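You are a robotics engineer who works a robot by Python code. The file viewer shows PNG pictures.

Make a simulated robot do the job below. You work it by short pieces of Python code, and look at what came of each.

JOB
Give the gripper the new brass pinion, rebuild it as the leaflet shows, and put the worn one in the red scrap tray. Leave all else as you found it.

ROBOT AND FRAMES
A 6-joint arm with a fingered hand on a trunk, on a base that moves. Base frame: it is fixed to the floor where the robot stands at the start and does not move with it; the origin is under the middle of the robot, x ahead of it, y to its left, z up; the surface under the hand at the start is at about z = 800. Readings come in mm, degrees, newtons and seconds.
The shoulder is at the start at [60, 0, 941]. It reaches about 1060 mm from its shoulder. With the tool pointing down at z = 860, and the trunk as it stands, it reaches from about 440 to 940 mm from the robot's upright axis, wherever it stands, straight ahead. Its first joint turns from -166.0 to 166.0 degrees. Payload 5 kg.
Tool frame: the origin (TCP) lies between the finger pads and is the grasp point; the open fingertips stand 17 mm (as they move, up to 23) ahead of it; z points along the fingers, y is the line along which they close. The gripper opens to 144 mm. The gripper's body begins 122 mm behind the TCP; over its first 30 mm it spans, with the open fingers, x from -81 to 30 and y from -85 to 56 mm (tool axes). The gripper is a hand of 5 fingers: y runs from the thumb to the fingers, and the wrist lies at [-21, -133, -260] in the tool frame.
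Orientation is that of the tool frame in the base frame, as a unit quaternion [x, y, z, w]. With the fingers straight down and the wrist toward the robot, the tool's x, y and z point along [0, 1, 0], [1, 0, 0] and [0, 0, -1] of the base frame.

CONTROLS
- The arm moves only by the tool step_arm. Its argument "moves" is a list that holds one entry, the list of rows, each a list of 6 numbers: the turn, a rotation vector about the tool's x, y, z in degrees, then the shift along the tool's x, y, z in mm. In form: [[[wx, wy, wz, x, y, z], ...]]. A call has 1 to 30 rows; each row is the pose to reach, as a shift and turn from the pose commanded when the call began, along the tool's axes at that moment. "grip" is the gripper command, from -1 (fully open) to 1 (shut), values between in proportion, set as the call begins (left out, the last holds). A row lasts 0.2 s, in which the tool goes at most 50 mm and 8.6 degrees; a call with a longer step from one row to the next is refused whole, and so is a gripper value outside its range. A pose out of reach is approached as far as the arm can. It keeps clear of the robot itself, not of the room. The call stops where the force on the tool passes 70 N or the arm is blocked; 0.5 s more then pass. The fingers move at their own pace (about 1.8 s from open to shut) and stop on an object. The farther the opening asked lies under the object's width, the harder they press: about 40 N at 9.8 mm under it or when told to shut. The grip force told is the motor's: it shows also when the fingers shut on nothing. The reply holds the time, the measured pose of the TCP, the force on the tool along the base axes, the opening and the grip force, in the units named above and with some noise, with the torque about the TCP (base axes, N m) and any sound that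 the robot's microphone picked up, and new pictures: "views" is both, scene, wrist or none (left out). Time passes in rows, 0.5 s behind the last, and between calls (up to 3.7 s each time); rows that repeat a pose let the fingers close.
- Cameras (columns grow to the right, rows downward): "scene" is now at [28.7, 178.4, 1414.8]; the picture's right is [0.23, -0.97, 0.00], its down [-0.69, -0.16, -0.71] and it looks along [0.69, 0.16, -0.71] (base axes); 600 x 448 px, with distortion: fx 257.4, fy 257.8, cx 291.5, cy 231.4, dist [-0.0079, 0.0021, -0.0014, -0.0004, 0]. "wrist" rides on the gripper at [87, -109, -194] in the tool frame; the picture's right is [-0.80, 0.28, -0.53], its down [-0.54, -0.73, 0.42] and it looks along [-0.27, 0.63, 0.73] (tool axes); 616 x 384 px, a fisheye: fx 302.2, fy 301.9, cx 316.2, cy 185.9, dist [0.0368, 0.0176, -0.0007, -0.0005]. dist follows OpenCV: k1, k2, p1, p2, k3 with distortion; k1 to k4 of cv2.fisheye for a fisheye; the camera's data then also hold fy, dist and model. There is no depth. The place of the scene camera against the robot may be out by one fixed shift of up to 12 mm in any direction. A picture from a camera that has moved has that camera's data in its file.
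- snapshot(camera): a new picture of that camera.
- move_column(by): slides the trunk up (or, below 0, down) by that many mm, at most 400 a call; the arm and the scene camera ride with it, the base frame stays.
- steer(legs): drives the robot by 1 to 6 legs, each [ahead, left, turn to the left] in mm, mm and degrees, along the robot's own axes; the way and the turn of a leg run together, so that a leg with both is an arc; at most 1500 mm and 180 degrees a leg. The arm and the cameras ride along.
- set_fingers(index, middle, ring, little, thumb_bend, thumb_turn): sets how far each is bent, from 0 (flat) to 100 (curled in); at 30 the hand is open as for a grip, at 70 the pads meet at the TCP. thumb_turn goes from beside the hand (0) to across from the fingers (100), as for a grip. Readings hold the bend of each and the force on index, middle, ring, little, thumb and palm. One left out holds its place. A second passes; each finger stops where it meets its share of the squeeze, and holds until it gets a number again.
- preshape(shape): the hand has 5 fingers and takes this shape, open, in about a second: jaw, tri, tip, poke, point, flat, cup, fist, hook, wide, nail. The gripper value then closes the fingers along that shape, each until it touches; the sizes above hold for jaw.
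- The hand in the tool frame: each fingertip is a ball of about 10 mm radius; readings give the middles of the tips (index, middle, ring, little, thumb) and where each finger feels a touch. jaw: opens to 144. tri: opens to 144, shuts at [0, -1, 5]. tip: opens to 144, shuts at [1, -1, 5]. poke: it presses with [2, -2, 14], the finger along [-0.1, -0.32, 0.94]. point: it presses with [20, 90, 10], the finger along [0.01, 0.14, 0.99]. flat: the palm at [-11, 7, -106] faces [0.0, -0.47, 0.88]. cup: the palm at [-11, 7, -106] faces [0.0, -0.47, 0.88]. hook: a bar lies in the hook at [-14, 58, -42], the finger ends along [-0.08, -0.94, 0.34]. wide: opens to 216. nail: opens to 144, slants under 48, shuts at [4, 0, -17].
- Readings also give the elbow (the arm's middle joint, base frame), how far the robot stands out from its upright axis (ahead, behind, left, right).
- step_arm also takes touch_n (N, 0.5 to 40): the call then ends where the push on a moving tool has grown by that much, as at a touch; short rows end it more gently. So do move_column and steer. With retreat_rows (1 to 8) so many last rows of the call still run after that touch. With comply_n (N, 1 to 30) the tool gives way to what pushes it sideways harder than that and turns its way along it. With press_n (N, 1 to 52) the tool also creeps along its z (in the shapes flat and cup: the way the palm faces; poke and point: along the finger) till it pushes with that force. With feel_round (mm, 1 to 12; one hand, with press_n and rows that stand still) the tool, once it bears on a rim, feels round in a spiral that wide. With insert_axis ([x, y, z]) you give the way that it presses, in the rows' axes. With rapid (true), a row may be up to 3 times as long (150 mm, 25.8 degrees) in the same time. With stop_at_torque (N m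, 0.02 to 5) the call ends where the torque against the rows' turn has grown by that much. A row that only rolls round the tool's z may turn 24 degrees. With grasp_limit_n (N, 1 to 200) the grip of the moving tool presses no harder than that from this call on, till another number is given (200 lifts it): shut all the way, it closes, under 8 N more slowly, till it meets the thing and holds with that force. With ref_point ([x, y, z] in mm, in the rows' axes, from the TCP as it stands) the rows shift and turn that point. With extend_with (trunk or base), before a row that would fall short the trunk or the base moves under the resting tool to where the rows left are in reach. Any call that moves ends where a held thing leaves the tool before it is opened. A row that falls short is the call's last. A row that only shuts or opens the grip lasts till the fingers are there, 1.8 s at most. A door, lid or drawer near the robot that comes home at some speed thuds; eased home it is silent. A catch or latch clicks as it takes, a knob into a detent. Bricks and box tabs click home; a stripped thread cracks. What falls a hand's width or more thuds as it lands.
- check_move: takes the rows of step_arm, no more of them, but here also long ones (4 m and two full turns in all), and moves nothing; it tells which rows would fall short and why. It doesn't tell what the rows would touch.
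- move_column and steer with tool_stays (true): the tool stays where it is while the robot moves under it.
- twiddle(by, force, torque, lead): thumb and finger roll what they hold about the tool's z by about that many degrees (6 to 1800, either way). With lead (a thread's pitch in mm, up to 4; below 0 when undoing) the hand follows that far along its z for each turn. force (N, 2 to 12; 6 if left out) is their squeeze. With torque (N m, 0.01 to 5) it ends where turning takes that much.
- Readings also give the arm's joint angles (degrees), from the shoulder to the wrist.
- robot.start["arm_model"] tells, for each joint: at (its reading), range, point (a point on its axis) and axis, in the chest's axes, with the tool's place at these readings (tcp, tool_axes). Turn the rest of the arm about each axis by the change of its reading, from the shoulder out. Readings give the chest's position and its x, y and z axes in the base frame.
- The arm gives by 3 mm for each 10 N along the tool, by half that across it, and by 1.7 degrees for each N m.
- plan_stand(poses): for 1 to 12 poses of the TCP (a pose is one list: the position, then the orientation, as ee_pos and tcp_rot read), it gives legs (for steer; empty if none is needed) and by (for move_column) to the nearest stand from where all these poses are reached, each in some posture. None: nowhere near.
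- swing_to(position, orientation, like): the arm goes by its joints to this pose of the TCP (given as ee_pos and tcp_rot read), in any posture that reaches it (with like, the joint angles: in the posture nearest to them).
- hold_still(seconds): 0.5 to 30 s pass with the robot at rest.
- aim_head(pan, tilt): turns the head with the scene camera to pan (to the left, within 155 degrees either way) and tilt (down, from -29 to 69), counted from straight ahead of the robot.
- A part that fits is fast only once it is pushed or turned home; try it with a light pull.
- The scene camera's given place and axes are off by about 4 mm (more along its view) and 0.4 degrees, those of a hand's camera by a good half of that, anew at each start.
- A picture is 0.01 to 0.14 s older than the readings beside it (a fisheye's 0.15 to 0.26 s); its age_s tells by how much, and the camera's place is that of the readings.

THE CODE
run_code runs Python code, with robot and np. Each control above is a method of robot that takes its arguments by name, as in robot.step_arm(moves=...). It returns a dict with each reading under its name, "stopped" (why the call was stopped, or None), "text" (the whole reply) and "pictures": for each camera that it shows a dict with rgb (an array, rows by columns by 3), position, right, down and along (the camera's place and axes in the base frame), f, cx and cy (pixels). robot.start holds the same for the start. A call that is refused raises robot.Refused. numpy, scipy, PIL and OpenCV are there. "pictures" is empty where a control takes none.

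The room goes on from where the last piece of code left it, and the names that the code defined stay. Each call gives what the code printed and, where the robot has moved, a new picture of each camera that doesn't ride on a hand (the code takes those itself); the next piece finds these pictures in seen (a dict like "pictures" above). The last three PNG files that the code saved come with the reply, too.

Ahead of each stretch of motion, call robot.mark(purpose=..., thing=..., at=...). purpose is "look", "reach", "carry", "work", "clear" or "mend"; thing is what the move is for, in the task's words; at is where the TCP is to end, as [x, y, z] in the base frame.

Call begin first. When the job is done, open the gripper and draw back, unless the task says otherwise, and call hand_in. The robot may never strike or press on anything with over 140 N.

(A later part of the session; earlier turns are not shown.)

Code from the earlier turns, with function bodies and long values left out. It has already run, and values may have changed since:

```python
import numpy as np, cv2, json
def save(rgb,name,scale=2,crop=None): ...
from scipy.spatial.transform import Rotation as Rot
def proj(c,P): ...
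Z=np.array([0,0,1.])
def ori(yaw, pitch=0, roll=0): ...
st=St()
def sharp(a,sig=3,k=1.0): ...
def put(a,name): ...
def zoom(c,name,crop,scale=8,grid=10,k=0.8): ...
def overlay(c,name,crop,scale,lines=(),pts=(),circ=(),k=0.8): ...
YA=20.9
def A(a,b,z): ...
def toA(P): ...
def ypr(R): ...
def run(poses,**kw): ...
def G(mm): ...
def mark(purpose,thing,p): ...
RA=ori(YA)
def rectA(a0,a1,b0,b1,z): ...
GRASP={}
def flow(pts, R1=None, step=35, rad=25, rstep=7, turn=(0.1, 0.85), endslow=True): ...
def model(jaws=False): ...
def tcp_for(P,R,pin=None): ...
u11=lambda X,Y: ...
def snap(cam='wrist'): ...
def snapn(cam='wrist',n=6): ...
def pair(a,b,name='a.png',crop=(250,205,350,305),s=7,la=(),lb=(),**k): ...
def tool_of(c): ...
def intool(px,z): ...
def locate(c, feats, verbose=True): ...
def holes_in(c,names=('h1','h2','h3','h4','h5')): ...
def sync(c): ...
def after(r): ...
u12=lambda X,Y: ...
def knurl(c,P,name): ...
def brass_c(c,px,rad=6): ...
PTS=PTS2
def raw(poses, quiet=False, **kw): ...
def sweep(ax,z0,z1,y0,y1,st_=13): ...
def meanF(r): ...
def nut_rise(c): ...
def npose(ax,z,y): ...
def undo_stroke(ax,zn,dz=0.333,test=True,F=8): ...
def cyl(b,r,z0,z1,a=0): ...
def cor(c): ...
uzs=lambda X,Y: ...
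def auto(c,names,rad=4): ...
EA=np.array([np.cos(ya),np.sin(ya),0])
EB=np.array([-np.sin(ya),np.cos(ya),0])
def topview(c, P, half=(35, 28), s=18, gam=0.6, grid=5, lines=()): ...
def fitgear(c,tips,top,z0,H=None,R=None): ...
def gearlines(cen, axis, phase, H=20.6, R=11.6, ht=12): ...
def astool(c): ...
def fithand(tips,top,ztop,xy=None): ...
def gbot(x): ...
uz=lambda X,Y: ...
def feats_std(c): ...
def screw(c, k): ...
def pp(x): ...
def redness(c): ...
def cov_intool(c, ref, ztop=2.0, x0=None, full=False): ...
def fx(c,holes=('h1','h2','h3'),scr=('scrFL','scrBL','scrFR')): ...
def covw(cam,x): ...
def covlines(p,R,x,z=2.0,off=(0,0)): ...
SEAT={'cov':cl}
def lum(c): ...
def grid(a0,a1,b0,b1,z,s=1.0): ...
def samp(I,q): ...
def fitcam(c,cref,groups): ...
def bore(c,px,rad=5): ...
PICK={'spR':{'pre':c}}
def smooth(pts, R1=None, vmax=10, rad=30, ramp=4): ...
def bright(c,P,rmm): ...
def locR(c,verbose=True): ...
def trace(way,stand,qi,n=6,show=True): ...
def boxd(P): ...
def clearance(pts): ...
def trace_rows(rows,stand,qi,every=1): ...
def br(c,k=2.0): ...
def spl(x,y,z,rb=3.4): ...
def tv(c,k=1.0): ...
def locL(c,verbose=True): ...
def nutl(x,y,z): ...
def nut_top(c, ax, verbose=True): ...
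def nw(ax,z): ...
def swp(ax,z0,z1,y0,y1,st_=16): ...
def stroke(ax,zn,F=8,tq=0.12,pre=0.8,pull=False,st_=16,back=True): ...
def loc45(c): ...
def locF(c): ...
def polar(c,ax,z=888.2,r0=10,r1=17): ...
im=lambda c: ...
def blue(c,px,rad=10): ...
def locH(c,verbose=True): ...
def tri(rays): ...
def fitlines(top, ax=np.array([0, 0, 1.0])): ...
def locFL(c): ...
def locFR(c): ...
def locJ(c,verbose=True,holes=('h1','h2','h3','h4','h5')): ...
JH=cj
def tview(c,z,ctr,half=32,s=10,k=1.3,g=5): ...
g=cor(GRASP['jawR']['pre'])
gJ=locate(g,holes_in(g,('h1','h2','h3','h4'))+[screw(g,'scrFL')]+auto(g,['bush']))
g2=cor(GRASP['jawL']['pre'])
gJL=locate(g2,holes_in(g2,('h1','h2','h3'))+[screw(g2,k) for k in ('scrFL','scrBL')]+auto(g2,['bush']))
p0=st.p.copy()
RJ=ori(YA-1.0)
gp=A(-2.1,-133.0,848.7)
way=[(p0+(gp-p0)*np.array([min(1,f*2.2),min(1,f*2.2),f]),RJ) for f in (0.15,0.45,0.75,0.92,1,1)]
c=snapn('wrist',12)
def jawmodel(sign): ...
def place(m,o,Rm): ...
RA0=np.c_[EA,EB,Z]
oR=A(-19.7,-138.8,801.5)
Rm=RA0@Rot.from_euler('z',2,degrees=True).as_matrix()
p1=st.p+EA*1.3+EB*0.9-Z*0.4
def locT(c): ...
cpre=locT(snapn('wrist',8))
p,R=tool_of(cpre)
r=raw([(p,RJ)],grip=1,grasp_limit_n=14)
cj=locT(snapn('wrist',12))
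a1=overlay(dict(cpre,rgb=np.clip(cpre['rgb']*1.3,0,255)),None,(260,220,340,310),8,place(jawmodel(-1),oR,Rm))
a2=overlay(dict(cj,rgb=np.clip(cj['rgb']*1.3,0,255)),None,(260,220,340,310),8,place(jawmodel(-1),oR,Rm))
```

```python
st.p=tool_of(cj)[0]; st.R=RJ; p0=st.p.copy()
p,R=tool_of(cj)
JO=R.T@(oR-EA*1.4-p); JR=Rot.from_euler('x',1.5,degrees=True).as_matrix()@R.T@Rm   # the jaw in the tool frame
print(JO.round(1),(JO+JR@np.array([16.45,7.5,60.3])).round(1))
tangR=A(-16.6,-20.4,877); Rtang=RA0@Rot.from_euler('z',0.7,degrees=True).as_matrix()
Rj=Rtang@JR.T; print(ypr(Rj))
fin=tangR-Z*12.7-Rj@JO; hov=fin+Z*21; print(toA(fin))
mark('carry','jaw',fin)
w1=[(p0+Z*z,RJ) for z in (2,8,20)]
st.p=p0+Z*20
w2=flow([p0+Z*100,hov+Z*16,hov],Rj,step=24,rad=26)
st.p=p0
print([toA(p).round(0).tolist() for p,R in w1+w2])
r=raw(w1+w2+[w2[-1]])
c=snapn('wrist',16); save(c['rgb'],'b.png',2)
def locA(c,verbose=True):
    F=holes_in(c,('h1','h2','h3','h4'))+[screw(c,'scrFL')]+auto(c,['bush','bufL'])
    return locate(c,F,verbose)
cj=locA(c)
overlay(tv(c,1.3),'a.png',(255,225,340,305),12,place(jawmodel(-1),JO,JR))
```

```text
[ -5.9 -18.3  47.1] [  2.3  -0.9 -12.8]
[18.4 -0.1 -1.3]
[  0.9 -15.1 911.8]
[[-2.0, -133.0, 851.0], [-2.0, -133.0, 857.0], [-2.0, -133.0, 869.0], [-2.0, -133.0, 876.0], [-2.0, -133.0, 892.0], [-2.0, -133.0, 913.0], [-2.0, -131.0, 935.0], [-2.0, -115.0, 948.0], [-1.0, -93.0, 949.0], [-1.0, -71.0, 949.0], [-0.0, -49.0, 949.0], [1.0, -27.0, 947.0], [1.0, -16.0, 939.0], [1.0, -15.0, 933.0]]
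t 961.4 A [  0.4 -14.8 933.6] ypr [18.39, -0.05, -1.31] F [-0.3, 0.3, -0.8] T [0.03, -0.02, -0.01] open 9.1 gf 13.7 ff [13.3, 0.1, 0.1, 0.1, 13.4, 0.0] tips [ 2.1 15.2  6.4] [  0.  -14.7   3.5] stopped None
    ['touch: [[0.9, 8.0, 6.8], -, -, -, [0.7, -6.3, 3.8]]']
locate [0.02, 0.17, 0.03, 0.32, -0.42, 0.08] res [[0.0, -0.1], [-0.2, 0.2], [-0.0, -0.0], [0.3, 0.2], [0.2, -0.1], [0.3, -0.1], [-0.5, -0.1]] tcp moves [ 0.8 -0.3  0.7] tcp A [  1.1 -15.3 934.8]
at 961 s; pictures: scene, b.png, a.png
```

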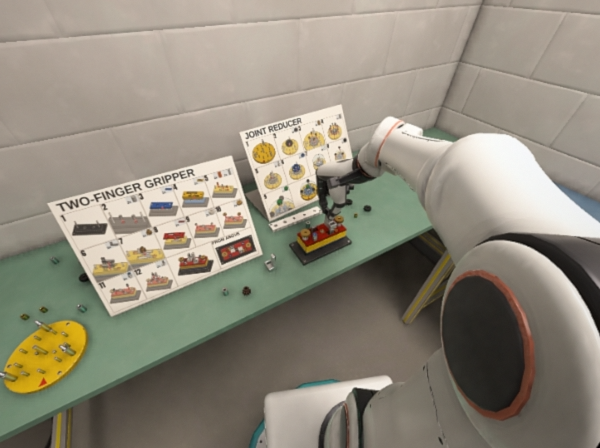

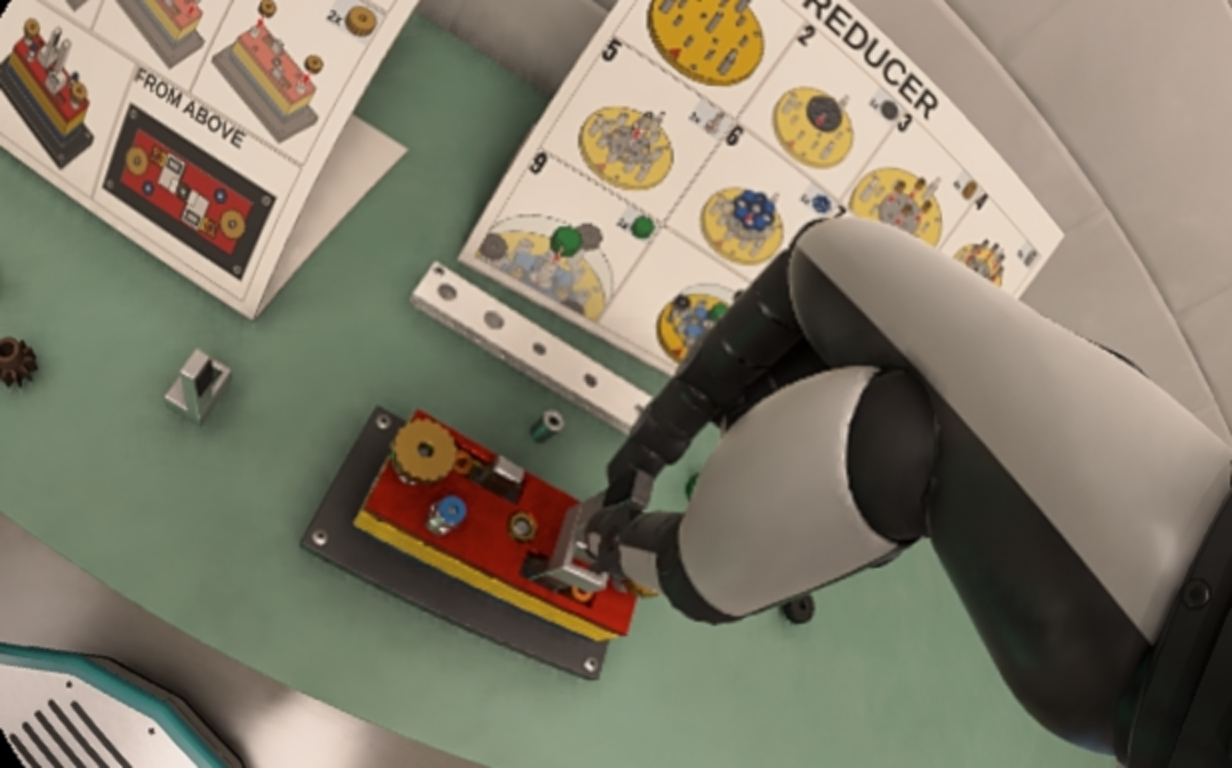

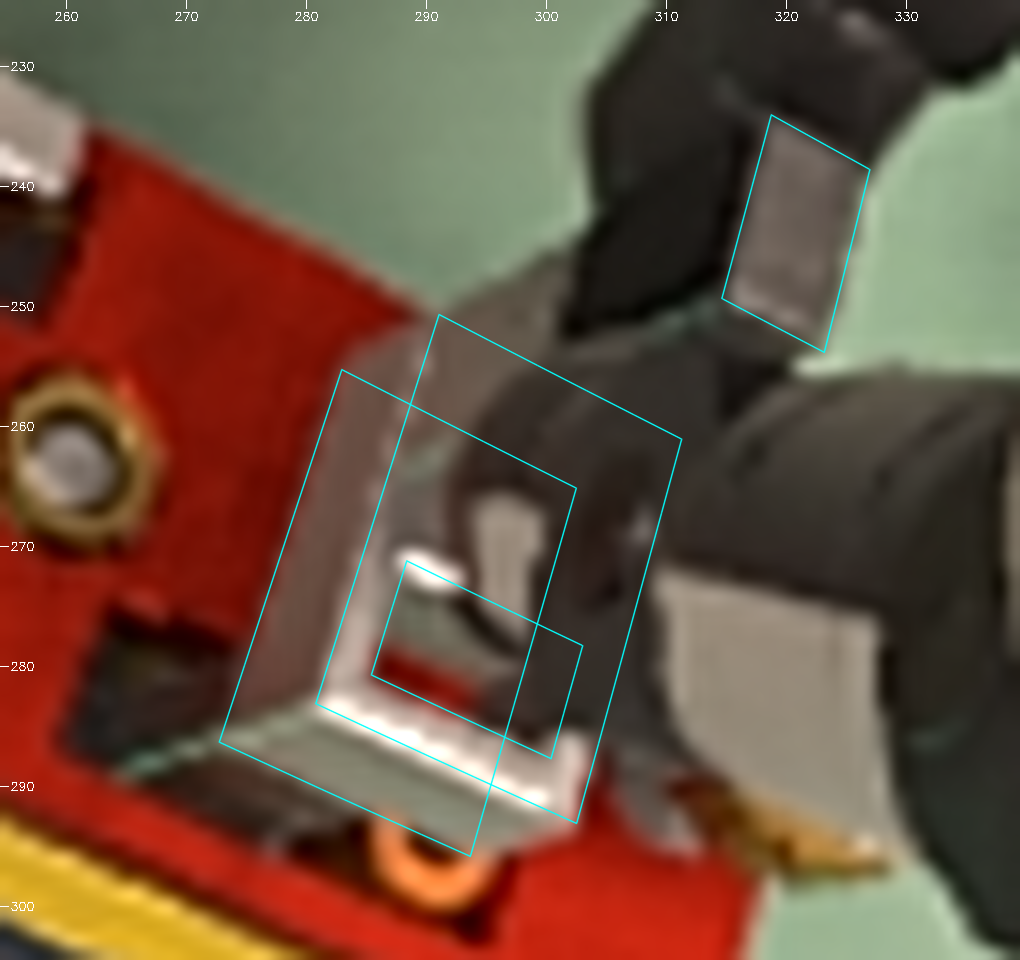

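```python
def locA(c,verbose=True):
    F=holes_in(c,('h1','h2','h3','h4'))+[screw(c,k) for k in ('scrFL','scrFR','scrBL')]+auto(c,['bush'])
    c1=locate(c,F,False); return locate(c,F+[(PTS['pin'],bright(c1,PTS['pin'],4))],verbose)
cj=locA(c); p,R=tool_of(cj); JO=JO+np.array([0,0.25,0]); print('socket',toA(p+R@JO),ypr(R))
st.p=p; st.R=Rj; p0=p.copy()
tgt=tangR+Z*2.5-Rj@JO; print(toA(tgt))
r=raw([(p0+(tgt-p0)*f,Rj) for f in (0.4,0.8,1,1)],quiet=True)
c=snapn('wrist',12); cj=locA(c); p,R=tool_of(cj); print('socket',toA(p+R@JO),ypr(R))
tg=[(R.T@(rectA(-20.7,-12.5,-27.3,-13.5,z)-p).T).T for z in (877,864)]
overlay(tv(c,1.3),'a.png',(255,245,320,305),14,place(jawmodel(-1),JO,JR)[:3]+tg)
```

```text
locate [0.06, 0.09, 0.07, 0.74, -0.14, 1.05] res [[-0.1, -0.1], [-0.2, 0.2], [-0.0, -0.0], [0.4, 0.2], [-0.2, 0.2], [-1.8, -0.7], [0.1, 0.1], [0.3, -0.0], [0.5, -0.0]] tcp moves [ 1.5 -0.5 -0.1] tcp A [  1.7 -15.7 934. ]
socket [-15.5 -20.9 886.5] [18.4 -0.1 -1.4]
[  0.6 -15.1 927. ]
locate [0.01, 0.03, 0.02, -0.03, -0.63, 1.22] res [[-0.1, 0.1], [-0.3, 0.2], [0.2, -0.0], [0.3, 0.1], [-0.1, -0.2], [-0.2, -0.2], [0.1, 0.1], [0.1, 0.0], [0.1, -0.2]] tcp moves [ 1.3  0.4 -0.5] tcp A [  1.  -15.5 927.1]
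socket [-16.4 -20.6 879.6] [18.  -0.1 -1.3]
at 962 s; pictures: scene, a.png
```

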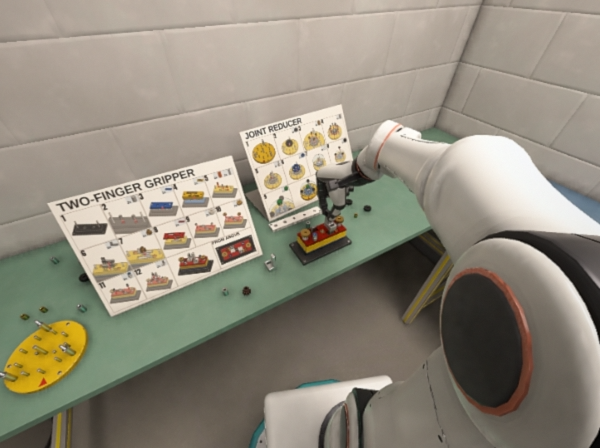

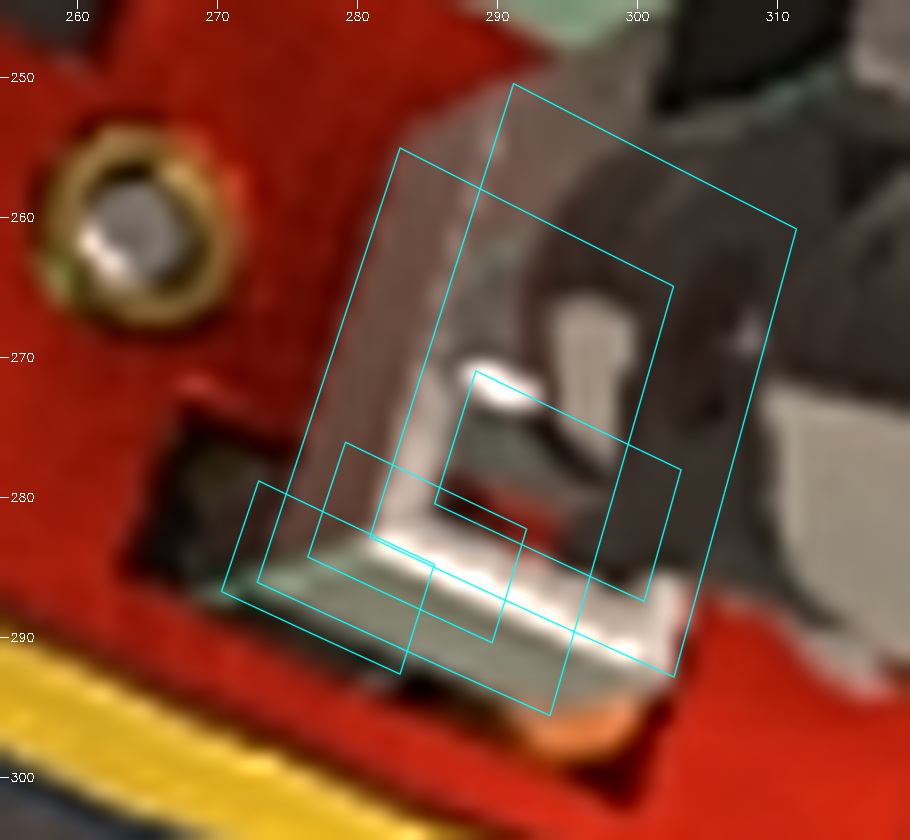

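```python
st.p=tool_of(cj)[0]; st.R=Rj; p0=st.p.copy()
r=raw([(p0-Z*z,Rj) for z in (1,2.2,3.4,4.8,6.5,8.5,10.5,12,13.2,14.2,14.2)],touch_n=3)
c=snapn('wrist',8); cj=locA(c); p,R=tool_of(cj); print('socket',toA(p+R@JO),ypr(R))
tg=[(R.T@(rectA(-20.7,-12.5,-27.3,-13.5,z)-p).T).T for z in (877,)]
overlay(tv(c,1.3),'a.png',(255,225,340,305),12,place(jawmodel(-1),JO,JR)+tg)
```

```text
t 964.7 A [  0.6 -15.2 912.5] ypr [17.98, -0.2, -1.28] F [0.8, 0.4, 2.4] T [0.01, 0.0, 0.01] open 9.0 gf 14.1 ff [12.5, 0.0, 0.0, 0.0, 11.6, 0.0] tips [ 2.4 12.2  5.1] [  0.  -11.5   3.4] stopped None
    ['touch: [[2.3, 7.4, 5.7], -, -, -, [1.3, -6.0, 2.8]]']
locate [-0.03, -0.0, -0.01, -0.26, -0.24, 0.07] res [[-0.2, 0.1], [-0.1, 0.2], [0.2, 0.0], [0.2, 0.1], [-0.2, -0.1], [-0.1, -0.1], [-0.1, 0.2], [0.1, -0.3], [0.1, -0.1]] tcp moves [-0.   0.3 -0.1] tcp A [  0.7 -14.1 912.9]
socket [-16.6 -19.3 865.4] [18.  -0.1 -1.3]
at 965 s; pictures: scene, a.png
```

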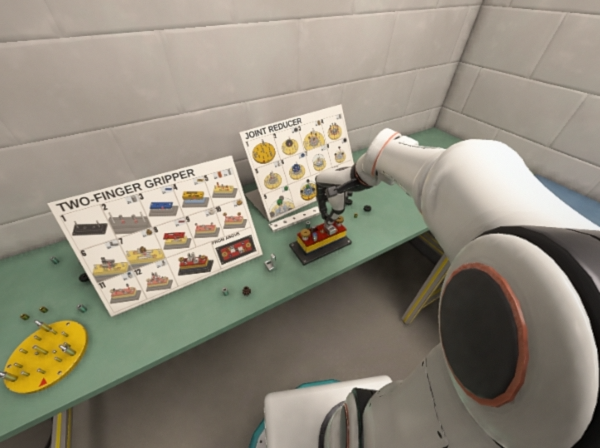

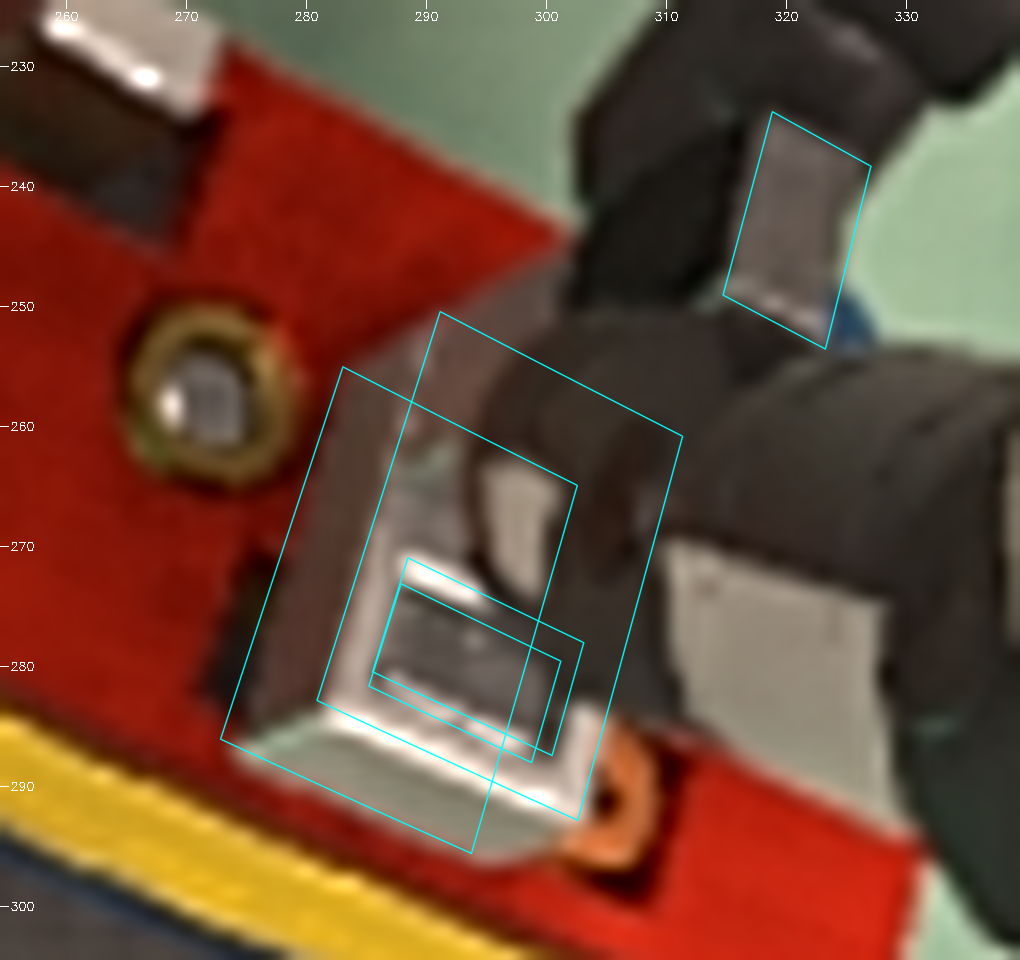

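```python
st.p=tool_of(cj)[0]; st.R=Rj; p0=st.p.copy(); d=-EB*0.7-EA*0.2
mark('work','jaw',p0+d-Z*1.5)
r=raw([(p0+d-Z*z,Rj) for z in (0.7,1.6,2.5,3.4,4.3,5.2,6.0)],touch_n=10)
c=snapn('wrist',8); cj=locA(c); p,R=tool_of(cj); print('socket',toA(p+R@JO),ypr(R))
tg=[(R.T@(rectA(-20.7,-12.5,-27.3,-13.5,z)-p).T).T for z in (877,)]
overlay(tv(c,1.3),'a.png',(255,225,340,305),12,place(jawmodel(-1),JO,JR)+tg)
```

```text
t 966.3 A [ -0.9 -16.1 910.6] ypr [17.82, -0.16, -1.53] F [1.9, 1.7, 11.0] T [0.03, 0.01, 0.06] open 9.0 gf 14.3 ff [14.0, 0.0, 0.0, 0.0, 12.5, 0.0] tips [ 2.4 12.2  5.1] [  0.8 -11.9   3.7] stopped None
    ['touch: [[1.2, 7.9, 4.5], -, -, -, [1.1, -6.0, 4.0]]', 'heard: snap']
locate [0.03, -0.04, -0.07, -0.39, -1.33, 0.41] res [[-0.3, 0.3], [-0.1, 0.2], [0.1, 0.1], [-0.0, -0.1], [-0.1, -0.3], [0.1, 0.0], [-0.0, 0.1], [0.2, -0.1], [0.0, -0.2]] tcp moves [0.8 1.4 0.1] tcp A [  0.4 -15.  911.7]
socket [-16.7 -20.1 864.1] [18.  -0.1 -1.6]
at 966 s; pictures: scene, a.png
```

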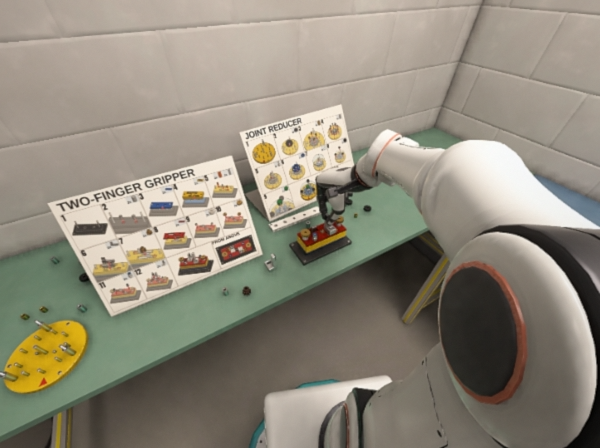

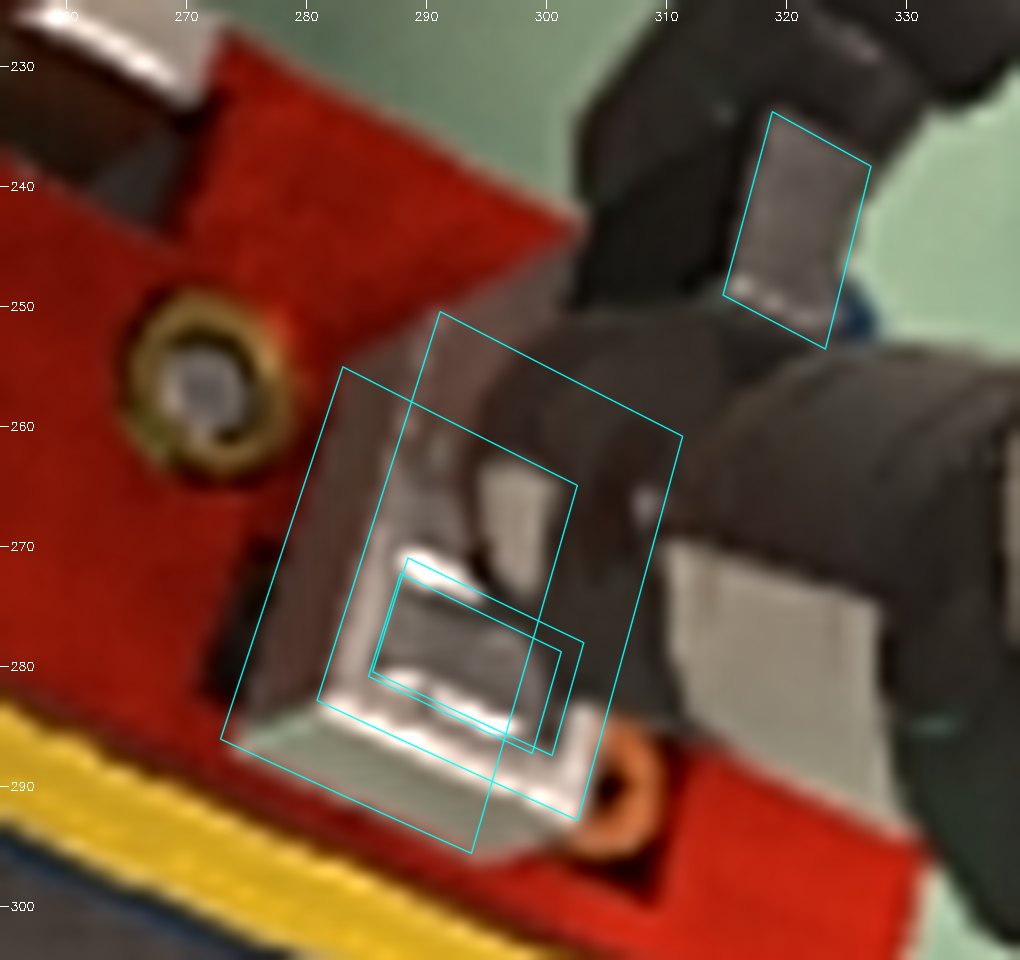

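```python
pz=st.p.copy(); print(toA(pz))
zs=np.linspace(pz[2],913.6,6)[1:]
r=raw([(np.r_[pz[:2]+EA[:2]*0.3*(i+1)/5,z],Rj) for i,z in enumerate(zs)]+[(np.r_[pz[:2]+EA[:2]*0.3,913.6],Rj)]*3)
c=snapn('wrist',4); cj=locA(c); p,R=tool_of(cj); print('socket',toA(p+R@JO),ypr(R))
```

```text
[  0.5 -14.8 906.9]
t 968.1 A [ -1.  -15.4 913.1] ypr [17.98, -0.14, -1.37] F [-0.1, 0.3, -1.8] T [-0.01, 0.0, 0.0] open 8.9 gf 13.3 ff [11.0, 0.0, 0.0, 0.0, 11.0, 0.0] tips [ 2.4 12.2  5.1] [  1.3 -12.9   4.2] stopped None
    ['mean force: [-0.13, 0.22, -0.11]', 'touch: [[0.8, 6.9, 4.9], -, -, -, [0.7, -6.9, 4.1]]']
locate [-0.05, 0.02, -0.04, 0.29, 0.22, 2.61] res [[-0.2, 0.1], [-0.2, 0.2], [0.2, 0.2], [0.2, 0.1], [0.0, 0.0], [-0.5, -0.3], [0.0, 0.1], [0.1, -0.2], [0.4, -0.2]] tcp moves [ 1.8 -0.7 -1.8] tcp A [  1.3 -14.2 912.9]
socket [-16.1 -19.4 865.3] [18.  -0.2 -1.3]
at 968 s; pictures: scene
```

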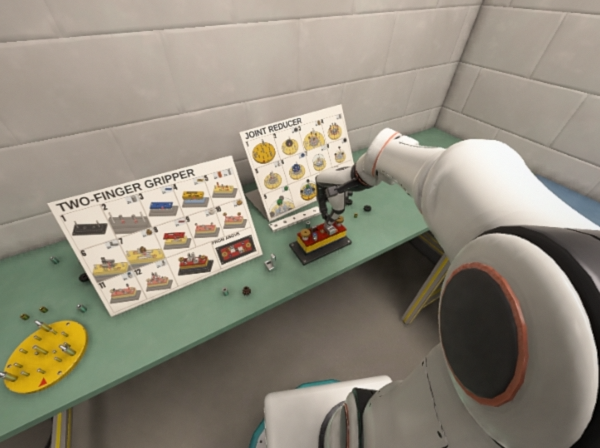

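```python
p0=st.p.copy()
r=raw([(p0+Z*z,Rj) for z in (0.5,1.0,1.0,1.0,1.0)],touch_n=2.5)
c=snapn('wrist',4); cj=locA(c); p,R=tool_of(cj); print('socket',toA(p+R@JO),ypr(R))
```

```text
t 969.3 A [ -1.  -15.6 913.1] ypr [17.98, -0.14, -1.37] F [-0.5, -0.3, -0.1] T [0.0, -0.01, 0.01] open 8.9 gf 14.1 ff [10.9, 0.0, 0.0, 0.0, 11.2, 0.0] tips [ 2.4 12.2  5.1] [  1.3 -12.9   4.2] stopped None
    ['mean force: [0.25, -0.09, -1.18]', 'touch: [[0.4, 6.9, 4.9], -, -, -, [0.5, -6.9, 3.9]]']
locate [-0.07, 0.08, 0.02, -0.04, 0.73, 2.23] res [[-0.2, 0.1], [-0.1, 0.2], [0.2, -0.0], [0.1, -0.0], [0.1, 0.1], [-0.6, -0.2], [0.2, 0.0], [0.4, 0.0], [-0.1, -0.1]] tcp moves [ 1.1 -1.1 -1.9] tcp A [  0.6 -14.4 912.8]
socket [-16.7 -19.6 865.3] [17.9 -0.2 -1.3]
at 969 s; pictures: scene
```

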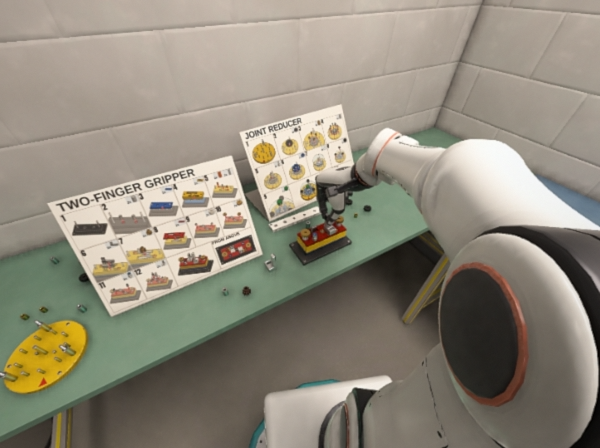

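```python
p0=st.p.copy()
r=raw([(p0+Z*z,Rj) for z in (0.4,0.7,0.7,0.7,0.7)],touch_n=2)
c=snapn('wrist',4); cj=locA(c); p,R=tool_of(cj); print('socket',toA(p+R@JO),ypr(R))
```

```text
t 970.5 A [  0.2 -16.1 914.7] ypr [17.98, -0.14, -1.37] F [0.6, 0.8, -2.3] T [0.02, 0.01, 0.03] open 8.8 gf 13.9 ff [10.7, 0.0, 0.1, 0.0, 11.1, 0.0] tips [ 2.4 12.2  5.1] [  1.3 -12.9   4.2] stopped None
    ['mean force: [-0.23, 0.35, -1.47]', 'touch: [[1.6, 7.4, 5.4], -, -, -, [0.6, -7.0, 3.7]]']
locate [-0.03, 0.04, -0.02, -0.46, -0.76, 0.37] res [[-0.2, 0.2], [-0.3, 0.2], [0.1, -0.0], [0.3, 0.4], [-0.1, -0.3], [0.2, -0.1], [-0.0, 0.1], [0.4, -0.2], [-0.4, -0.1]] tcp moves [ 0.4  0.6 -0.1] tcp A [  0.6 -15.5 913.7]
socket [-16.7 -20.7 866.2] [18.  -0.1 -1.3]
at 971 s; pictures: scene
```

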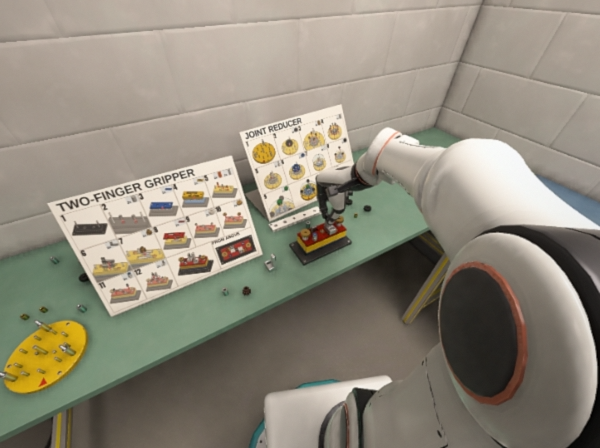

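```python
p0=st.p.copy()
mark('clear','jaw',p0+Z*34)
r=raw([(p0-Z*1.8,Rj)]*2,grip=G(32),grasp_limit_n=200)
c=snapn('wrist',12); cj=locA(c); SEAT['jawR']=dict(c=cj)
put(np.vstack([np.hstack([tview(gJ,879.5,(-8,-18),22,14),tview(gJ,924.3,(-2,-14),22,14)]),np.hstack([tview(cj,879.5,(-8,-18),22,14),tview(cj,924.3,(-2,-14),22,14)])]),'a.png')
put(np.hstack([tview(cc,877,(14,18),22,14) for cc in (gJ,cj)]),'b.png')
```

```text
t 971.4 A [ -0.3 -15.5 912.8] ypr [17.82, -0.11, -1.21] F [-1.1, 0.0, -0.3] T [-0.02, 0.04, -0.02] open 12.8 gf 0.0 ff [0.0, 0.0, 0.0, 0.0, 0.0, 0.0] tips [ 1.2 15.9  4.3] [ -0.2 -17.2   3.6] stopped None
locate [-0.03, 0.04, 0.02, -0.04, -0.34, 0.33] res [[-0.3, 0.1], [-0.2, 0.2], [0.2, -0.1], [0.2, 0.2], [-0.1, -0.2], [-0.0, -0.1], [0.0, -0.0], [0.2, -0.0], [0.0, -0.0]] tcp moves [ 0.4  0.1 -0.1] tcp A [  1.2 -15.4 912.1]
at 972 s; pictures: scene, a.png, b.png
```

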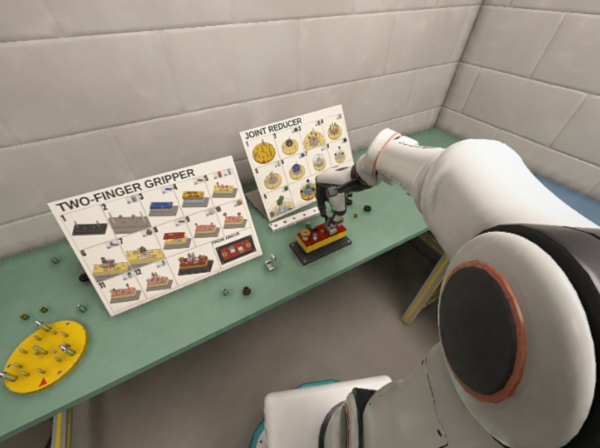

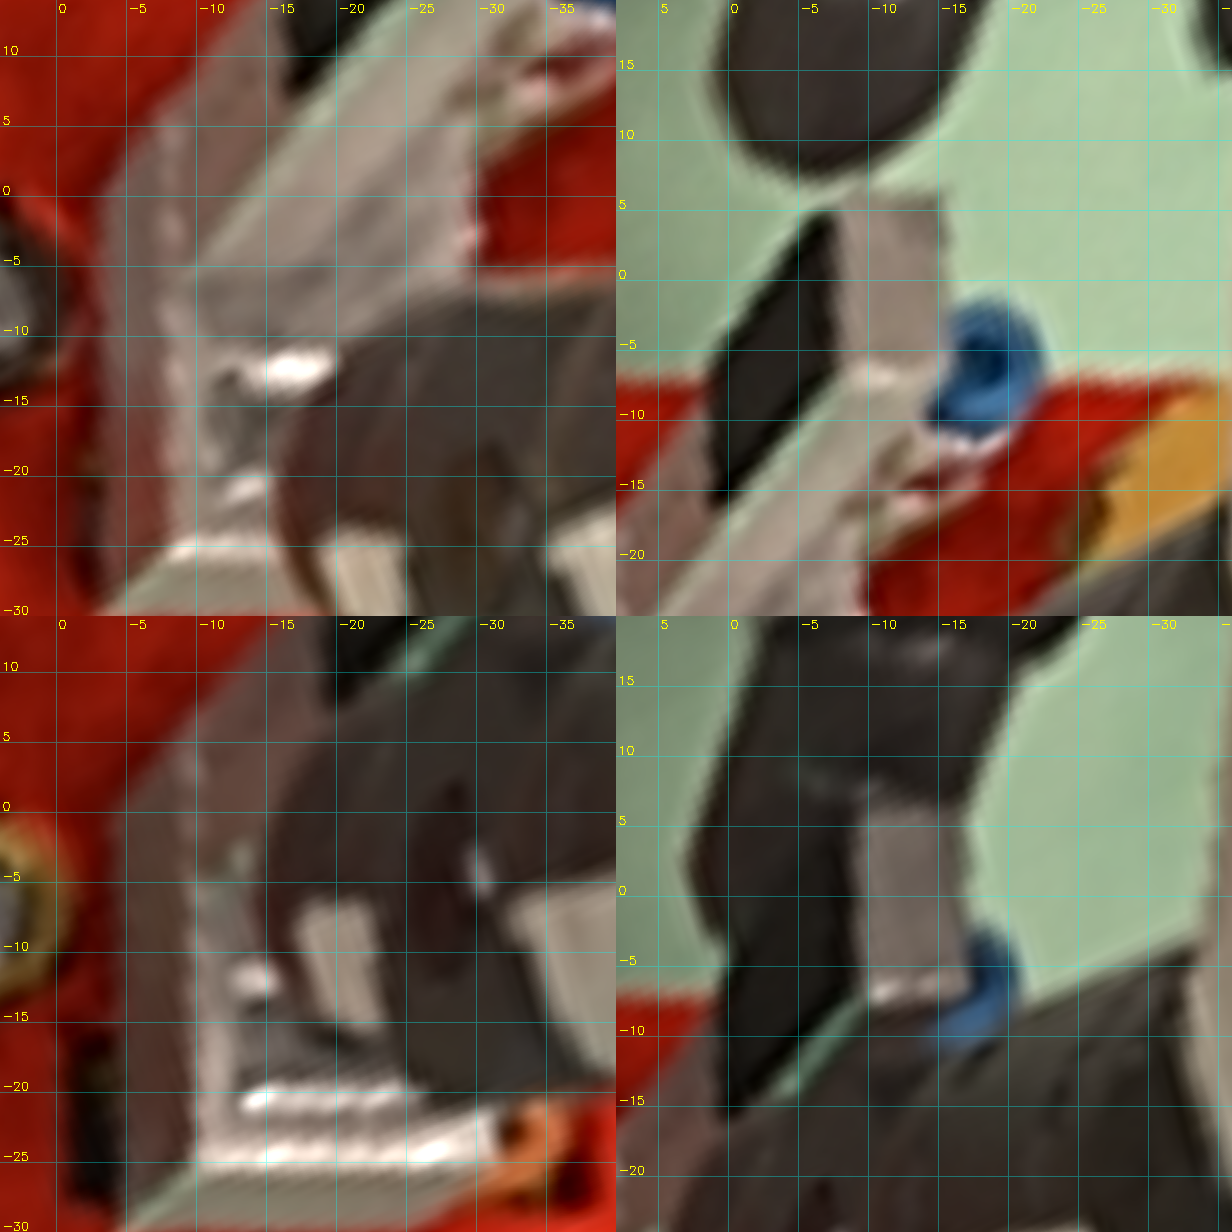

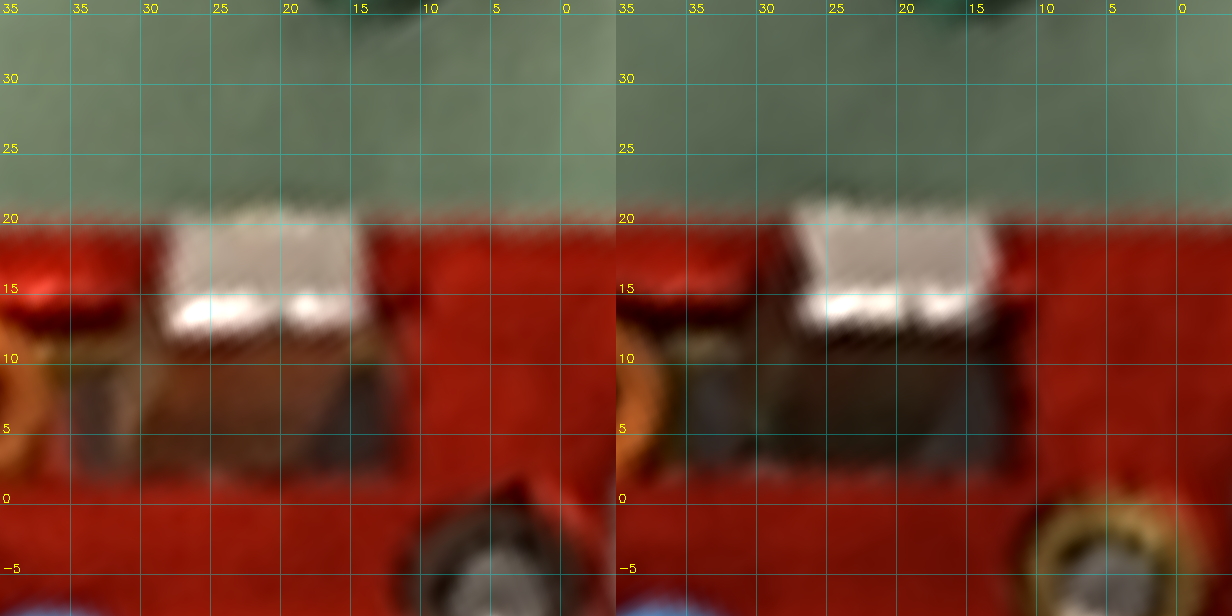

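```python
c=snapn('wrist',12); cj=locA(c)
put(np.hstack([tview(cj,817,(0,178),26,12),tview(cj,861.8,(-8,170),26,12)]),'a.png')
zoom(cj,'b.png',(270,205,350,295),8)
```

```text
locate [-0.03, 0.04, 0.02, -0.05, -0.3, 0.33] res [[-0.3, 0.1], [-0.2, 0.2], [0.2, -0.1], [0.2, 0.2], [-0.1, -0.2], [-0.0, -0.1], [0.0, -0.0], [0.2, 0.0], [-0.0, -0.0]] tcp moves [ 0.3  0.1 -0.1] tcp A [  1.2 -15.4 912. ]
at 972 s; pictures: a.png, b.png
```

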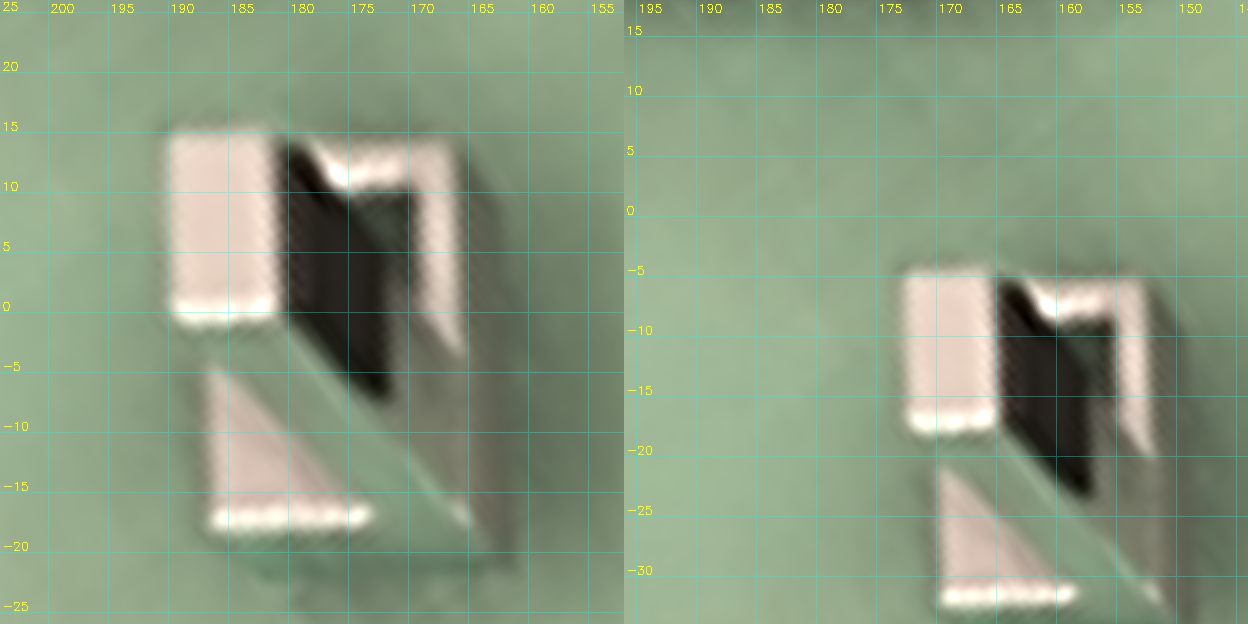

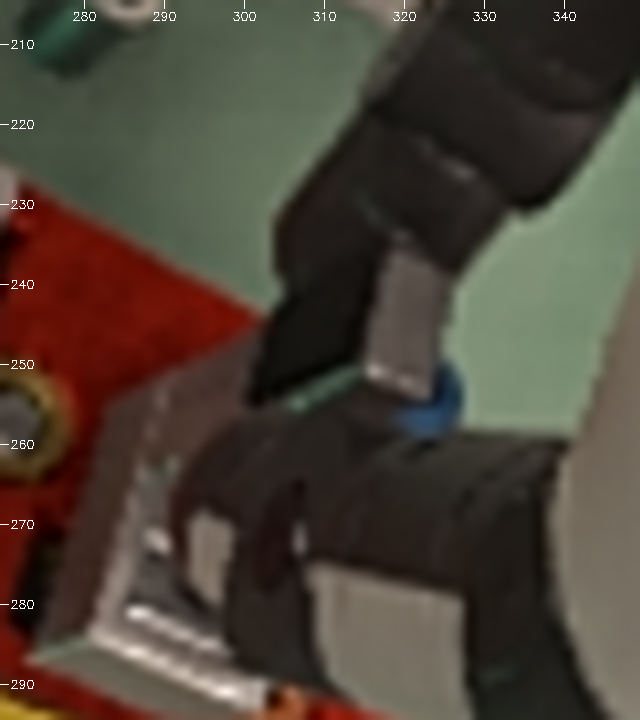

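```python
st.p=tool_of(cj)[0]; st.R=Rj; p0=st.p.copy()
r=raw([(p0,Rj)],grip=G(33),grasp_limit_n=200)
if r['opening']>25:
    RJ=ori(YA-1.7); gp=A(-10.8,168.8,848.7); hov=gp+Z*36
    w1=[(p0+Z*z,Rj) for z in (4,14,26)]
    st.p=p0+Z*26
    w2=flow([p0+Z*38,A(-7,120,946),hov+Z*18,hov],RJ,step=32,rad=26)
    st.p=p0
    print([toA(p).round(0).tolist() for p,R in w1+w2])
    mark('reach','jaw',gp)
    r=run(w1+w2+[w2[-1]])
    c=snapn('wrist',12); save(c['rgb'],'a.png',2)
```

```text
t 972.0 A [ -0.4 -15.  912.7] ypr [17.82, -0.11, -1.21] F [-0.1, -0.4, -0.5] T [0.03, -0.03, -0.03] open 34.2 gf 0.2 ff [0.0, 0.1, 0.0, 0.0, 0.0, 0.0] tips [-0.3 25.3  5.8] [  0.5 -27.2   3.9] stopped None
    ['mean force: [0.17, -0.13, 0.18]']
[[1.0, -15.0, 916.0], [1.0, -15.0, 926.0], [1.0, -15.0, 938.0], [1.0, -10.0, 947.0], [-0.0, 12.0, 949.0], [-2.0, 43.0, 948.0], [-4.0, 75.0, 947.0], [-6.0, 106.0, 945.0], [-8.0, 134.0, 933.0], [-10.0, 158.0, 912.0], [-11.0, 168.0, 894.0], [-11.0, 169.0, 885.0]]
t 975.6 A [-11.1 168.3 884.9] ypr [18.71, -0.15, -0.39] F [0.2, 0.6, 0.5] T [0.0, -0.01, -0.03] open 34.5 gf 0.1 ff [0.0, 0.1, 0.0, 0.0, 0.1, 0.1] tips [-0.3 25.3  5.8] [ -0.3 -27.7   4. ] stopped None
at 976 s; pictures: scene, a.png
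```

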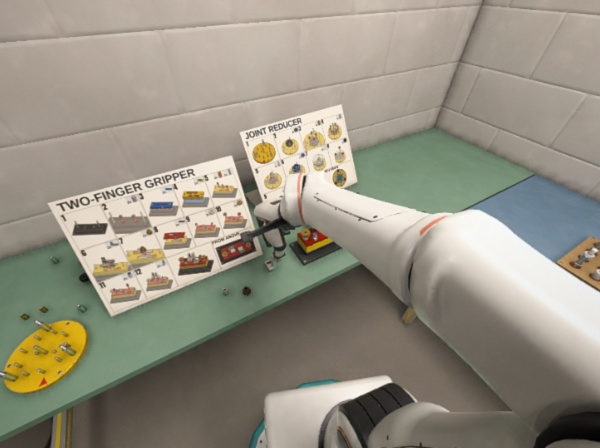

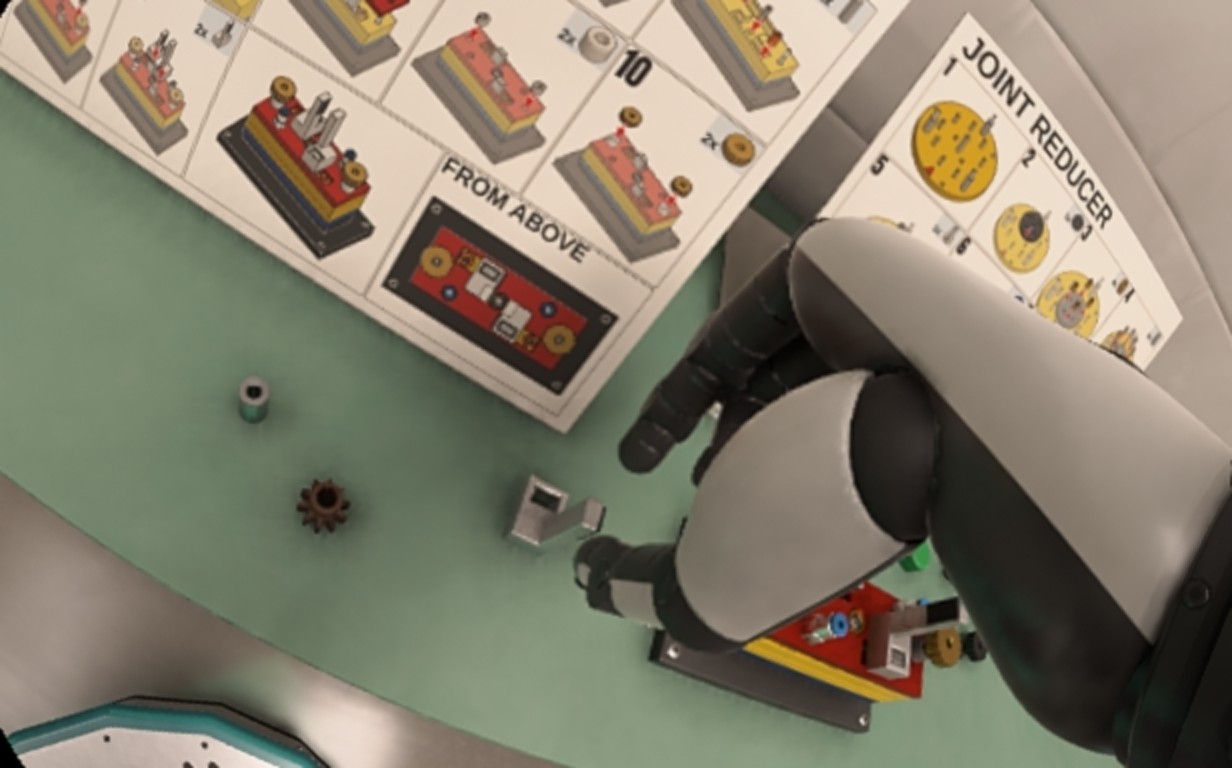

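```python
c=snapn('wrist',16)
cj=locate(c,[screw(c,'scrFL'),screw(c,'scrFR')]); JH2=cj
oL=A(5.4,176.2,801.5); RmL=RA0@Rot.from_euler('z',1.3,degrees=True).as_matrix()
put(np.hstack([tview(cj,817,(0,178),24,13),tview(cj,861.8,(-8,170),24,13)]),'a.png')
overlay(dict(cj,rgb=np.clip(cj['rgb']*1.2,0,255)),'b.png',(245,225,315,285),14,place(jawmodel(1),oL,RmL))
```

```text
locate [0.08, -0.02, 0.08, 0.93, 0.02, 1.17] res [[1.3, -0.1], [-2.8, 0.0]] tcp moves [ 1.4 -0.3 -0.3] tcp A [ -9.7 168.5 885.5]
at 976 s; pictures: a.png, b.png
```

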